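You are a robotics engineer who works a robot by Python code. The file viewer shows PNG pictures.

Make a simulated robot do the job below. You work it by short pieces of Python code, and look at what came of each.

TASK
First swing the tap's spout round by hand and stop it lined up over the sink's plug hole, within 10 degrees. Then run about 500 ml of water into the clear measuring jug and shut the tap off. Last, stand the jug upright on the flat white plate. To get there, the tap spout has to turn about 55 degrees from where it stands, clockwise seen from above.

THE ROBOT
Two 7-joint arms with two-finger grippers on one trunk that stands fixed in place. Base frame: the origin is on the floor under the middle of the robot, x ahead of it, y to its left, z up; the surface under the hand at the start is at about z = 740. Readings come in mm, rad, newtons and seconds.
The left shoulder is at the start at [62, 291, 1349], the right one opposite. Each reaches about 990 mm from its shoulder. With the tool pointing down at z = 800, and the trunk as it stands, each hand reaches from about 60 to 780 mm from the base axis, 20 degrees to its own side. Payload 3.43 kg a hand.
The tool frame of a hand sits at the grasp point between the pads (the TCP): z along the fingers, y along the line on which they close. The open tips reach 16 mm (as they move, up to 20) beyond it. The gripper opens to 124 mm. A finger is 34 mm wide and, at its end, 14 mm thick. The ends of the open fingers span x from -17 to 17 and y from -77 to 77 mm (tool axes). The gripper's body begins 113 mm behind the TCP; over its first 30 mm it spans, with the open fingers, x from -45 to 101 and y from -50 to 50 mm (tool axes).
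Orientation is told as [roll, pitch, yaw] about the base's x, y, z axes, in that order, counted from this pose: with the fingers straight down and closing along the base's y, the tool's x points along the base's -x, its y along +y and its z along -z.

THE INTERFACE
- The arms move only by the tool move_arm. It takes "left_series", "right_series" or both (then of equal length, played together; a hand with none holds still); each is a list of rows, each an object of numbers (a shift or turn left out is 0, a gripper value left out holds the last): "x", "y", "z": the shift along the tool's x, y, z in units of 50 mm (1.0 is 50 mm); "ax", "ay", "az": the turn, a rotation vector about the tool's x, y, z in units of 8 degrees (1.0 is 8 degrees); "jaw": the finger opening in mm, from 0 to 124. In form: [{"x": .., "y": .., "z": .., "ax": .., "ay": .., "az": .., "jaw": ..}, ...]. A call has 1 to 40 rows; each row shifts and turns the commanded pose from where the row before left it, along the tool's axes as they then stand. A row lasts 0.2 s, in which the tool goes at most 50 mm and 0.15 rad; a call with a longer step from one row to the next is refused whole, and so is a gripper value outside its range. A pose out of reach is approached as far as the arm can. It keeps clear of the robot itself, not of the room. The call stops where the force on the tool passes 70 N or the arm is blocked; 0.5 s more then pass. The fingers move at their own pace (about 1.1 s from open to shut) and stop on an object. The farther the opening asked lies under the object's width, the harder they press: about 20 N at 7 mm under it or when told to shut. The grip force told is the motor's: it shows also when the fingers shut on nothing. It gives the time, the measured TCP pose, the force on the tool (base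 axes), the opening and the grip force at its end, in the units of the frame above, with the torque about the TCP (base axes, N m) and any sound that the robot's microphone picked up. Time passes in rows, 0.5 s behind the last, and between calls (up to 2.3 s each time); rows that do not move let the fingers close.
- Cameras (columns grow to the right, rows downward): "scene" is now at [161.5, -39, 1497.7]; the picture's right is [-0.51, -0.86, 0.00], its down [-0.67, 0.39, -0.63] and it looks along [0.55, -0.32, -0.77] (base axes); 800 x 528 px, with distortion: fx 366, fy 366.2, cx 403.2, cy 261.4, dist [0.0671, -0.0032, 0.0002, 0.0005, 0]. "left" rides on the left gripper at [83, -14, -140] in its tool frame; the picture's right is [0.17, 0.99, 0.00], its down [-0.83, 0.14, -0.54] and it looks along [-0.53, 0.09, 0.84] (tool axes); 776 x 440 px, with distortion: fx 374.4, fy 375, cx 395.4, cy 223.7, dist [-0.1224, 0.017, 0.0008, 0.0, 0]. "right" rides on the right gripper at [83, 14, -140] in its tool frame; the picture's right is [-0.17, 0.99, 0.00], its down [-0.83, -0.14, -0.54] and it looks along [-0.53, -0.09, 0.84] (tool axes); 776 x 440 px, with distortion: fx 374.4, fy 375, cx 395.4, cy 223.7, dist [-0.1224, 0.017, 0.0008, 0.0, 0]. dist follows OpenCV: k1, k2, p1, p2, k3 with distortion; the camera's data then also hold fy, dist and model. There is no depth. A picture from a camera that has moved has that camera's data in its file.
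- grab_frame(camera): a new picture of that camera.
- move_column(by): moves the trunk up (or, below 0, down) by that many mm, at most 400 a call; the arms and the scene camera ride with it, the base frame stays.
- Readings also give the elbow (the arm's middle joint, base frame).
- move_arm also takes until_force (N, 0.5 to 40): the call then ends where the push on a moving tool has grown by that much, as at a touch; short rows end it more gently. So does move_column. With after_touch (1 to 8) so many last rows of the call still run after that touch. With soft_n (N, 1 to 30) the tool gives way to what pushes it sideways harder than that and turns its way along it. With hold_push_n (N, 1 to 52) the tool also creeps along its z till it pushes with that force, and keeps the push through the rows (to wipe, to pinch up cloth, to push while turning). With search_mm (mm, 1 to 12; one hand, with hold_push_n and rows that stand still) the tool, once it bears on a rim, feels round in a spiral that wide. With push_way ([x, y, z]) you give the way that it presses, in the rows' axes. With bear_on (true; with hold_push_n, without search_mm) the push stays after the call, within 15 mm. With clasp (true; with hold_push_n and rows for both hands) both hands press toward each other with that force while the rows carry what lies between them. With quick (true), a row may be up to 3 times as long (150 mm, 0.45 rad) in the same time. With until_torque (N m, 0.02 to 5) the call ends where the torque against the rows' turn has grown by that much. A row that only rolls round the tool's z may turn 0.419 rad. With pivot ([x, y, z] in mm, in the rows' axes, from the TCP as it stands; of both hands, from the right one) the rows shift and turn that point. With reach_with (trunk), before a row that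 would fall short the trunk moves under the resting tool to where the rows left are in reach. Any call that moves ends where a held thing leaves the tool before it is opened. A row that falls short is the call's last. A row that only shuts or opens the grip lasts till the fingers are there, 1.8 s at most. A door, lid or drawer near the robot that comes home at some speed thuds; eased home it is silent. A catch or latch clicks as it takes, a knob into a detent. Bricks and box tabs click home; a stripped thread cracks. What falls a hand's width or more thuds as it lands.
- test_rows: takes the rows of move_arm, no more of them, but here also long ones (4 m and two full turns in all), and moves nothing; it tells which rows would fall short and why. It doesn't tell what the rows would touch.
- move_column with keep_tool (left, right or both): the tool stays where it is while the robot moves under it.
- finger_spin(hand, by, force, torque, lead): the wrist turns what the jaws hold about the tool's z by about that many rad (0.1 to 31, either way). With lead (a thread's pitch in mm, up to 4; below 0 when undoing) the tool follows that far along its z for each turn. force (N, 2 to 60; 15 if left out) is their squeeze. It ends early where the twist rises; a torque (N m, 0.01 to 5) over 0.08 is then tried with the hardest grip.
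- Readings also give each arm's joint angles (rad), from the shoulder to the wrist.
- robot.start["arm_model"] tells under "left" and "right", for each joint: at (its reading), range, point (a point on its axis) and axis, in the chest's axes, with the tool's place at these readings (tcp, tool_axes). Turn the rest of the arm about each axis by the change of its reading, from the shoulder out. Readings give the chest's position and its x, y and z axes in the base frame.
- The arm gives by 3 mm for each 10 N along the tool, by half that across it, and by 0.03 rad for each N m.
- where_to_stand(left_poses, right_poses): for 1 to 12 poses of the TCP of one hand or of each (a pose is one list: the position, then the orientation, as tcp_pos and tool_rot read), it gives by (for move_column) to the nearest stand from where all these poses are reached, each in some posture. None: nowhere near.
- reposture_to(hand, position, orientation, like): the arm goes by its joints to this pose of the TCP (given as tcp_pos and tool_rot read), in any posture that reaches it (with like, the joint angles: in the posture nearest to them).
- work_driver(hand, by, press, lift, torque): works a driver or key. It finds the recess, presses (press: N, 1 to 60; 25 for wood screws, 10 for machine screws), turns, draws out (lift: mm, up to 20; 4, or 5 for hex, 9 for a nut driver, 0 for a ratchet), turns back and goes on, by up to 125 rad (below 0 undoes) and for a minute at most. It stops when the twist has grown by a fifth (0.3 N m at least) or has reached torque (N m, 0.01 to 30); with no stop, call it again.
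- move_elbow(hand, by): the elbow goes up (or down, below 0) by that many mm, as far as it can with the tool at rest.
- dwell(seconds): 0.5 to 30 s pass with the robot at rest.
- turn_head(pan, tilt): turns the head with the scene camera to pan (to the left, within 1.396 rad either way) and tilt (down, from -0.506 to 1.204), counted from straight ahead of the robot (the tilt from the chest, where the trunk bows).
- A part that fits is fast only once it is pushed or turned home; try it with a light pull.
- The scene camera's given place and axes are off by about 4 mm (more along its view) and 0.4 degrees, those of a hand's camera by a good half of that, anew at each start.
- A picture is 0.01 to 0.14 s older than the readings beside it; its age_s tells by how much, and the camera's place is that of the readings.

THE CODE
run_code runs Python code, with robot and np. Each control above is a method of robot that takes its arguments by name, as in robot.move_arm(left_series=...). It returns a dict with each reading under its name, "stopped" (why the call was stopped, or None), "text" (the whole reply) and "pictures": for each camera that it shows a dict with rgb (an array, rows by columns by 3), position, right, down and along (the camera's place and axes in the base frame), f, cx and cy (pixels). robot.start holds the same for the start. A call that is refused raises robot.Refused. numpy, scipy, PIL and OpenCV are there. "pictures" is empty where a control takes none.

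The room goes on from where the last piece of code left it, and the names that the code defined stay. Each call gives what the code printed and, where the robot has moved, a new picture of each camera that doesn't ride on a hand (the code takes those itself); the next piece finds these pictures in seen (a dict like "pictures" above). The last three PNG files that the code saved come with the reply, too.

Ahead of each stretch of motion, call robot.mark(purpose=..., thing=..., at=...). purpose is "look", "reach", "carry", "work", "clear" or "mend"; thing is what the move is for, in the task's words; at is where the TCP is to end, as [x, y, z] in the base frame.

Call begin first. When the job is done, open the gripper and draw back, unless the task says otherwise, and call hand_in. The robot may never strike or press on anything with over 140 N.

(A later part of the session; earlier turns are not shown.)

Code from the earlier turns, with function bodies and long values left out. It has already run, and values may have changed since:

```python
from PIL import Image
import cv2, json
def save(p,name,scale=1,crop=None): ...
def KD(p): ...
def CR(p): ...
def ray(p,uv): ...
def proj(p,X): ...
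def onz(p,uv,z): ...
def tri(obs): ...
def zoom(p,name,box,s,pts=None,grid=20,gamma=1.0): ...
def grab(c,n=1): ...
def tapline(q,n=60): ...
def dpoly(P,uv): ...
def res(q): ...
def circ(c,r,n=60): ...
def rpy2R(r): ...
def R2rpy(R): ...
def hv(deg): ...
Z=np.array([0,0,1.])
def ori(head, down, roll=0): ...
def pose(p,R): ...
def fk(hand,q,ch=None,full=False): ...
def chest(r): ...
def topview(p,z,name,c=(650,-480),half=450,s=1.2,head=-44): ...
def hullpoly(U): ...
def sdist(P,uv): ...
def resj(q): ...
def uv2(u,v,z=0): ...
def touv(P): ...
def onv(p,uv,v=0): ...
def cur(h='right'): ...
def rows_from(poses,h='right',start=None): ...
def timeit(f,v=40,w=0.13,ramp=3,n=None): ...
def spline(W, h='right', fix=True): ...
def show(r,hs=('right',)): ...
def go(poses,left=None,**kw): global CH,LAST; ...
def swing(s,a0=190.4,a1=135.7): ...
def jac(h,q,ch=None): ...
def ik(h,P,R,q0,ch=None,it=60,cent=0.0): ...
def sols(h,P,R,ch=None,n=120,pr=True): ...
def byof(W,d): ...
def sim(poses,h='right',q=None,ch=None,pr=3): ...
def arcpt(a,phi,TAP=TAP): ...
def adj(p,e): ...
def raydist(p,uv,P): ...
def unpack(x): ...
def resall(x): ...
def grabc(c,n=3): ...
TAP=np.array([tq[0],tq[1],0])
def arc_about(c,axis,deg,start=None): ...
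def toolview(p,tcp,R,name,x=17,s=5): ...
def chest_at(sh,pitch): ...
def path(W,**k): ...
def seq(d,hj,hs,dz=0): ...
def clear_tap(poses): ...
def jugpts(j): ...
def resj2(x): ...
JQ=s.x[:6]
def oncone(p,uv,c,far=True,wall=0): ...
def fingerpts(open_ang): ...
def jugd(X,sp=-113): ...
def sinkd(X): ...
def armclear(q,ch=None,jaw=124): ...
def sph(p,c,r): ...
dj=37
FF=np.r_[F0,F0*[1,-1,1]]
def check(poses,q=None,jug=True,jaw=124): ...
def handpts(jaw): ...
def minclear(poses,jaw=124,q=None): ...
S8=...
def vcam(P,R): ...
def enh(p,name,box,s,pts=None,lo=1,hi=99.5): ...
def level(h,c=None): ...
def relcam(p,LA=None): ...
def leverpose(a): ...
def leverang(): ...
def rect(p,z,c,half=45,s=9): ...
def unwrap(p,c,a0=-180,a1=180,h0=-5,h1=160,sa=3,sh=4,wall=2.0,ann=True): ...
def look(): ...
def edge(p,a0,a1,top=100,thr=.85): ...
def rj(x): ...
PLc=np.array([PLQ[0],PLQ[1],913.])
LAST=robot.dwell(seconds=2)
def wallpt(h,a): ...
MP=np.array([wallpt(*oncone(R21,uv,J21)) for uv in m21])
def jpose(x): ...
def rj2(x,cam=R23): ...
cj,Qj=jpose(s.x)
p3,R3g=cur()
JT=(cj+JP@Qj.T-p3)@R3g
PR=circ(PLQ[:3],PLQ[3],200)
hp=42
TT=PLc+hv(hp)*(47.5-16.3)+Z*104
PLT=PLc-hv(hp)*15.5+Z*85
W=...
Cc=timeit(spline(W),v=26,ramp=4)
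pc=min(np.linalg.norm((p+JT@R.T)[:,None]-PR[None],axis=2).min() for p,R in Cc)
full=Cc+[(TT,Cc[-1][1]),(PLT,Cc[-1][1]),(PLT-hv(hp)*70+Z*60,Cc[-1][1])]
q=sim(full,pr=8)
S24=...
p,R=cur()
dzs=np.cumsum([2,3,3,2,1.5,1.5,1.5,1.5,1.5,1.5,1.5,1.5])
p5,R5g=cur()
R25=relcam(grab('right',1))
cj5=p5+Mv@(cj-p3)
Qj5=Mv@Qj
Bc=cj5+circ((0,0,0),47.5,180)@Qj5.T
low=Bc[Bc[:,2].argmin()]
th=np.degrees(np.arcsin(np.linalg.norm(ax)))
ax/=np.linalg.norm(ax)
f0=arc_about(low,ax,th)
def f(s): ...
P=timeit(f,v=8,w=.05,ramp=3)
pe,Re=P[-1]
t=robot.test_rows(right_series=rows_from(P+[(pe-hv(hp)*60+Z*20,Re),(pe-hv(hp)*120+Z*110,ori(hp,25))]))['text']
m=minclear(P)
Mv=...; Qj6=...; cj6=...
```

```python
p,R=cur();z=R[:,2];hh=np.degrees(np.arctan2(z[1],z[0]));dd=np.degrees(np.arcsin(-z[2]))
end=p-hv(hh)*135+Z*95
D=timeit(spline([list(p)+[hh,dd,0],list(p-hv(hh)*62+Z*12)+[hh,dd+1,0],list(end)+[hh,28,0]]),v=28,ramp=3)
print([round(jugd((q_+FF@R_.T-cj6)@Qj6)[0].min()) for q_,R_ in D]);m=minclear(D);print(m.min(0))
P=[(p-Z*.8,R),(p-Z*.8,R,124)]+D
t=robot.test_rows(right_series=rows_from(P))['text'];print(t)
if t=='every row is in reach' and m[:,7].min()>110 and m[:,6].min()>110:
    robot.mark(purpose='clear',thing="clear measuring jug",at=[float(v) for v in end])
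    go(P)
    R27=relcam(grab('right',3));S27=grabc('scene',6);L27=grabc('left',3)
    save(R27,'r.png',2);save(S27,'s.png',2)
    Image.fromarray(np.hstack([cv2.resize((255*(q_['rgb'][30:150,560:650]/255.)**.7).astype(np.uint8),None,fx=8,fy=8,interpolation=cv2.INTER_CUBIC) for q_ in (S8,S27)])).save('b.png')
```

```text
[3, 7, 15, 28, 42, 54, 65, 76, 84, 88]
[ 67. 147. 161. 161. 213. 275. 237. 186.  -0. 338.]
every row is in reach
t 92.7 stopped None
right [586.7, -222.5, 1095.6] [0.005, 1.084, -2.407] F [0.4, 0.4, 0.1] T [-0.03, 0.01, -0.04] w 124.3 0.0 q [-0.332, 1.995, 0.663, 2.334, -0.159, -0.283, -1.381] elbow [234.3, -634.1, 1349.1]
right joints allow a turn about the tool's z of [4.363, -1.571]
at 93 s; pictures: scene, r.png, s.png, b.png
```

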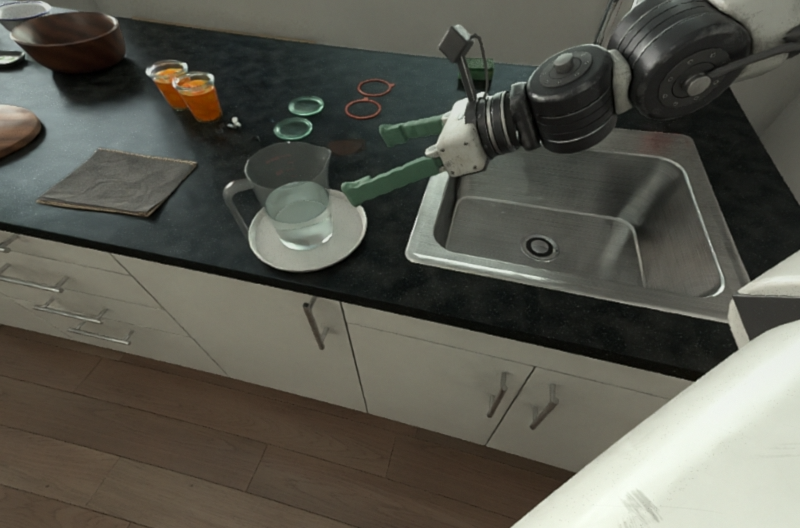

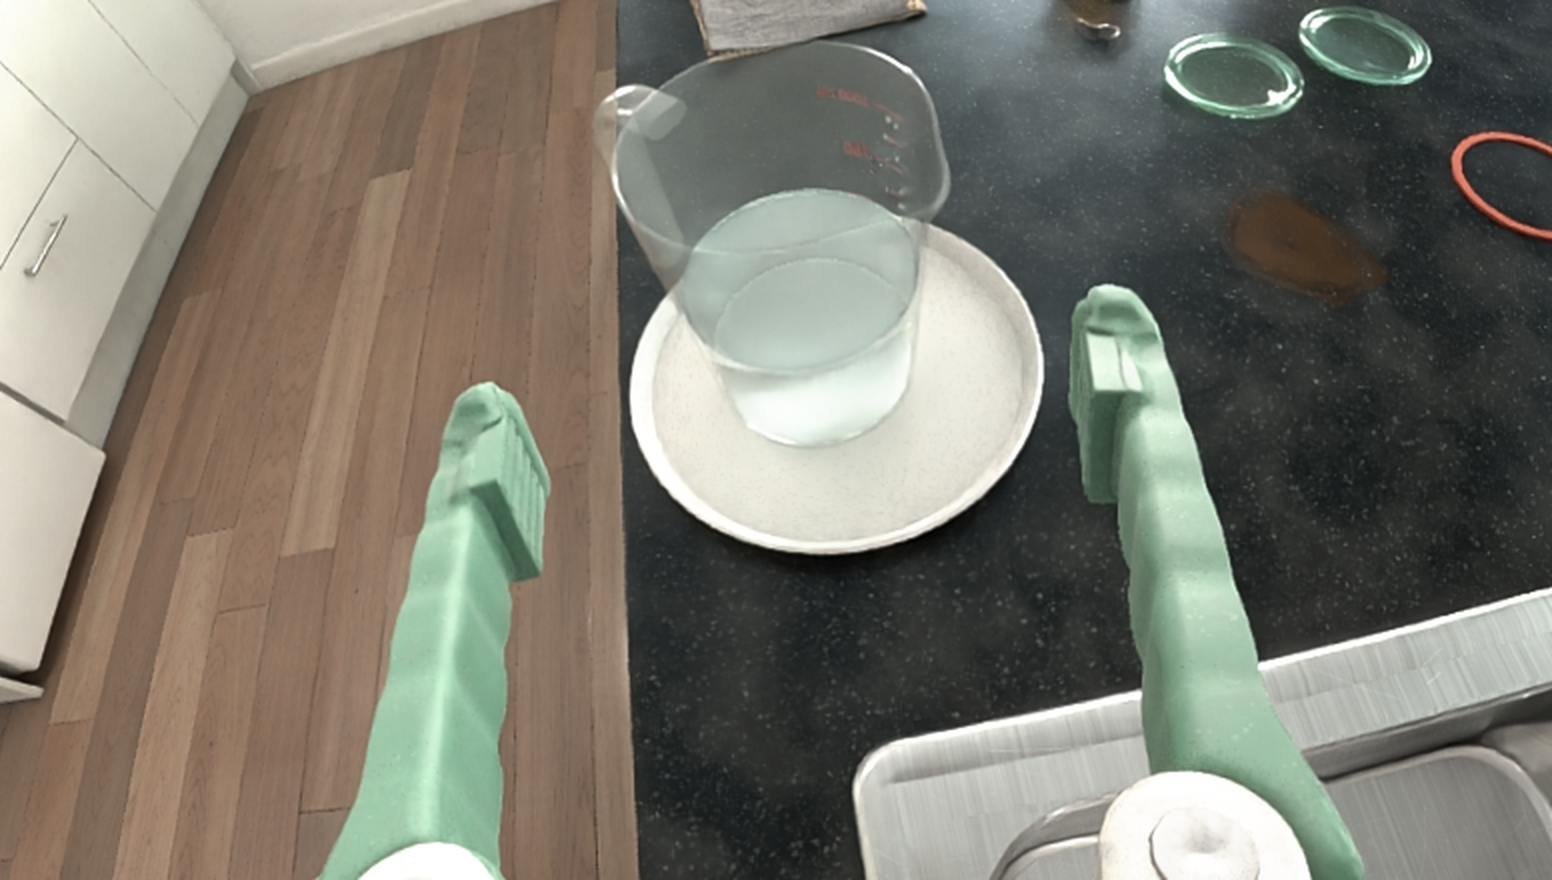

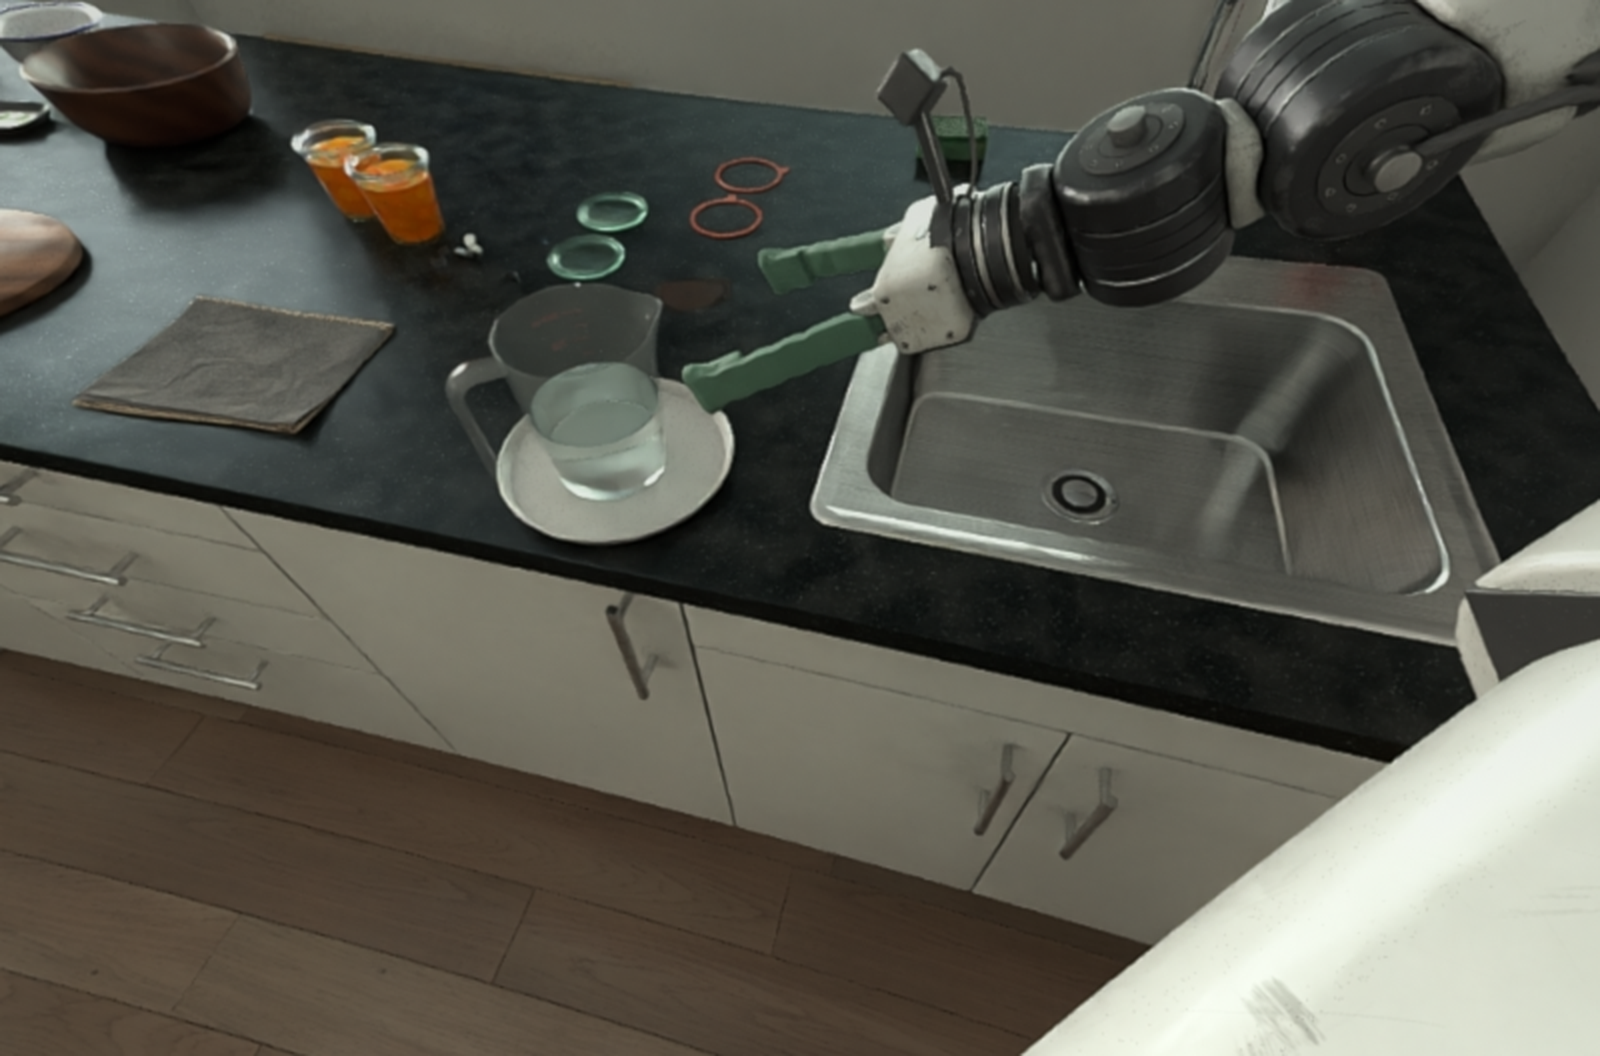

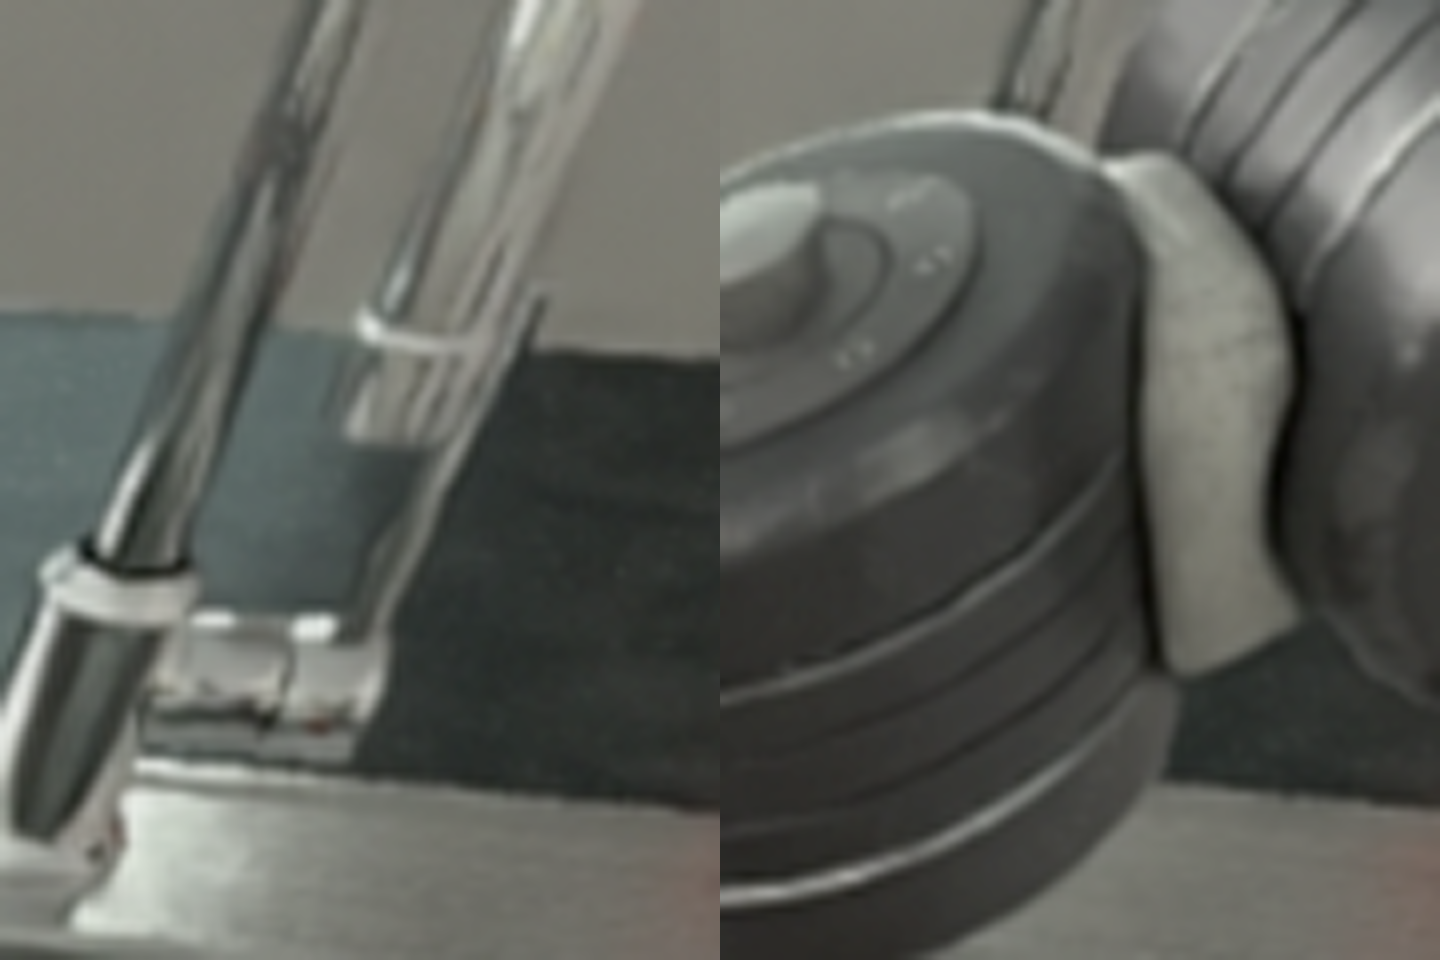

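```python
Image.fromarray(np.hstack([cv2.resize((255*(q_['rgb'][30:150,560:650]/255.)**.7).astype(np.uint8),None,fx=7,fy=7,interpolation=cv2.INTER_CUBIC) for q_ in (S8,S24)])).save('b.png')
c=cj6.copy();c[2]=913
Image.fromarray(unwrap(R27,c,-50,60,h0=40,h1=160,sa=7,sh=7,wall=0)).save('u.png')
o=onz(S24,(610,83.5),1117);d=o-TAP;print('spout heading',np.degrees(np.arctan2(d[1],d[0])))
d=onz(S24,(539.3,246.5),738)-TAP;print('plug hole heading',np.degrees(np.arctan2(d[1],d[0])))
```

```text
spout heading 134.84935191357843
plug hole heading 135.33864571119108
at 93 s; pictures: b.png, u.png
```

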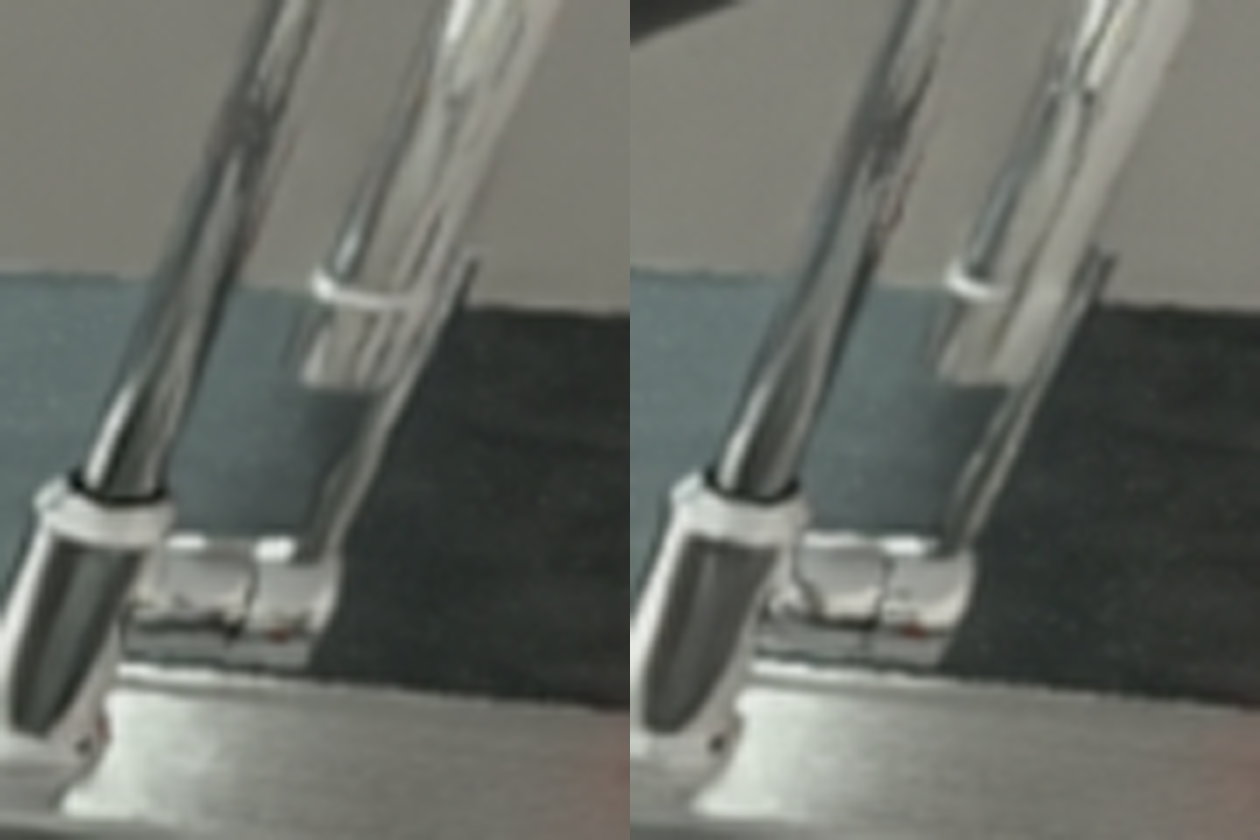

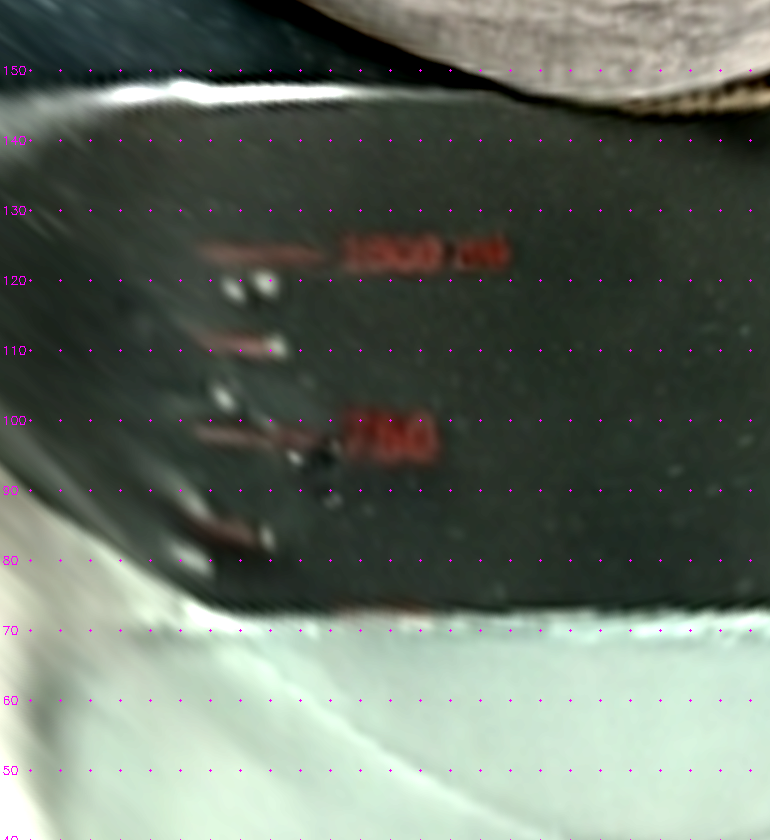

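Request:
hand_in()

```text
Handed in.
```

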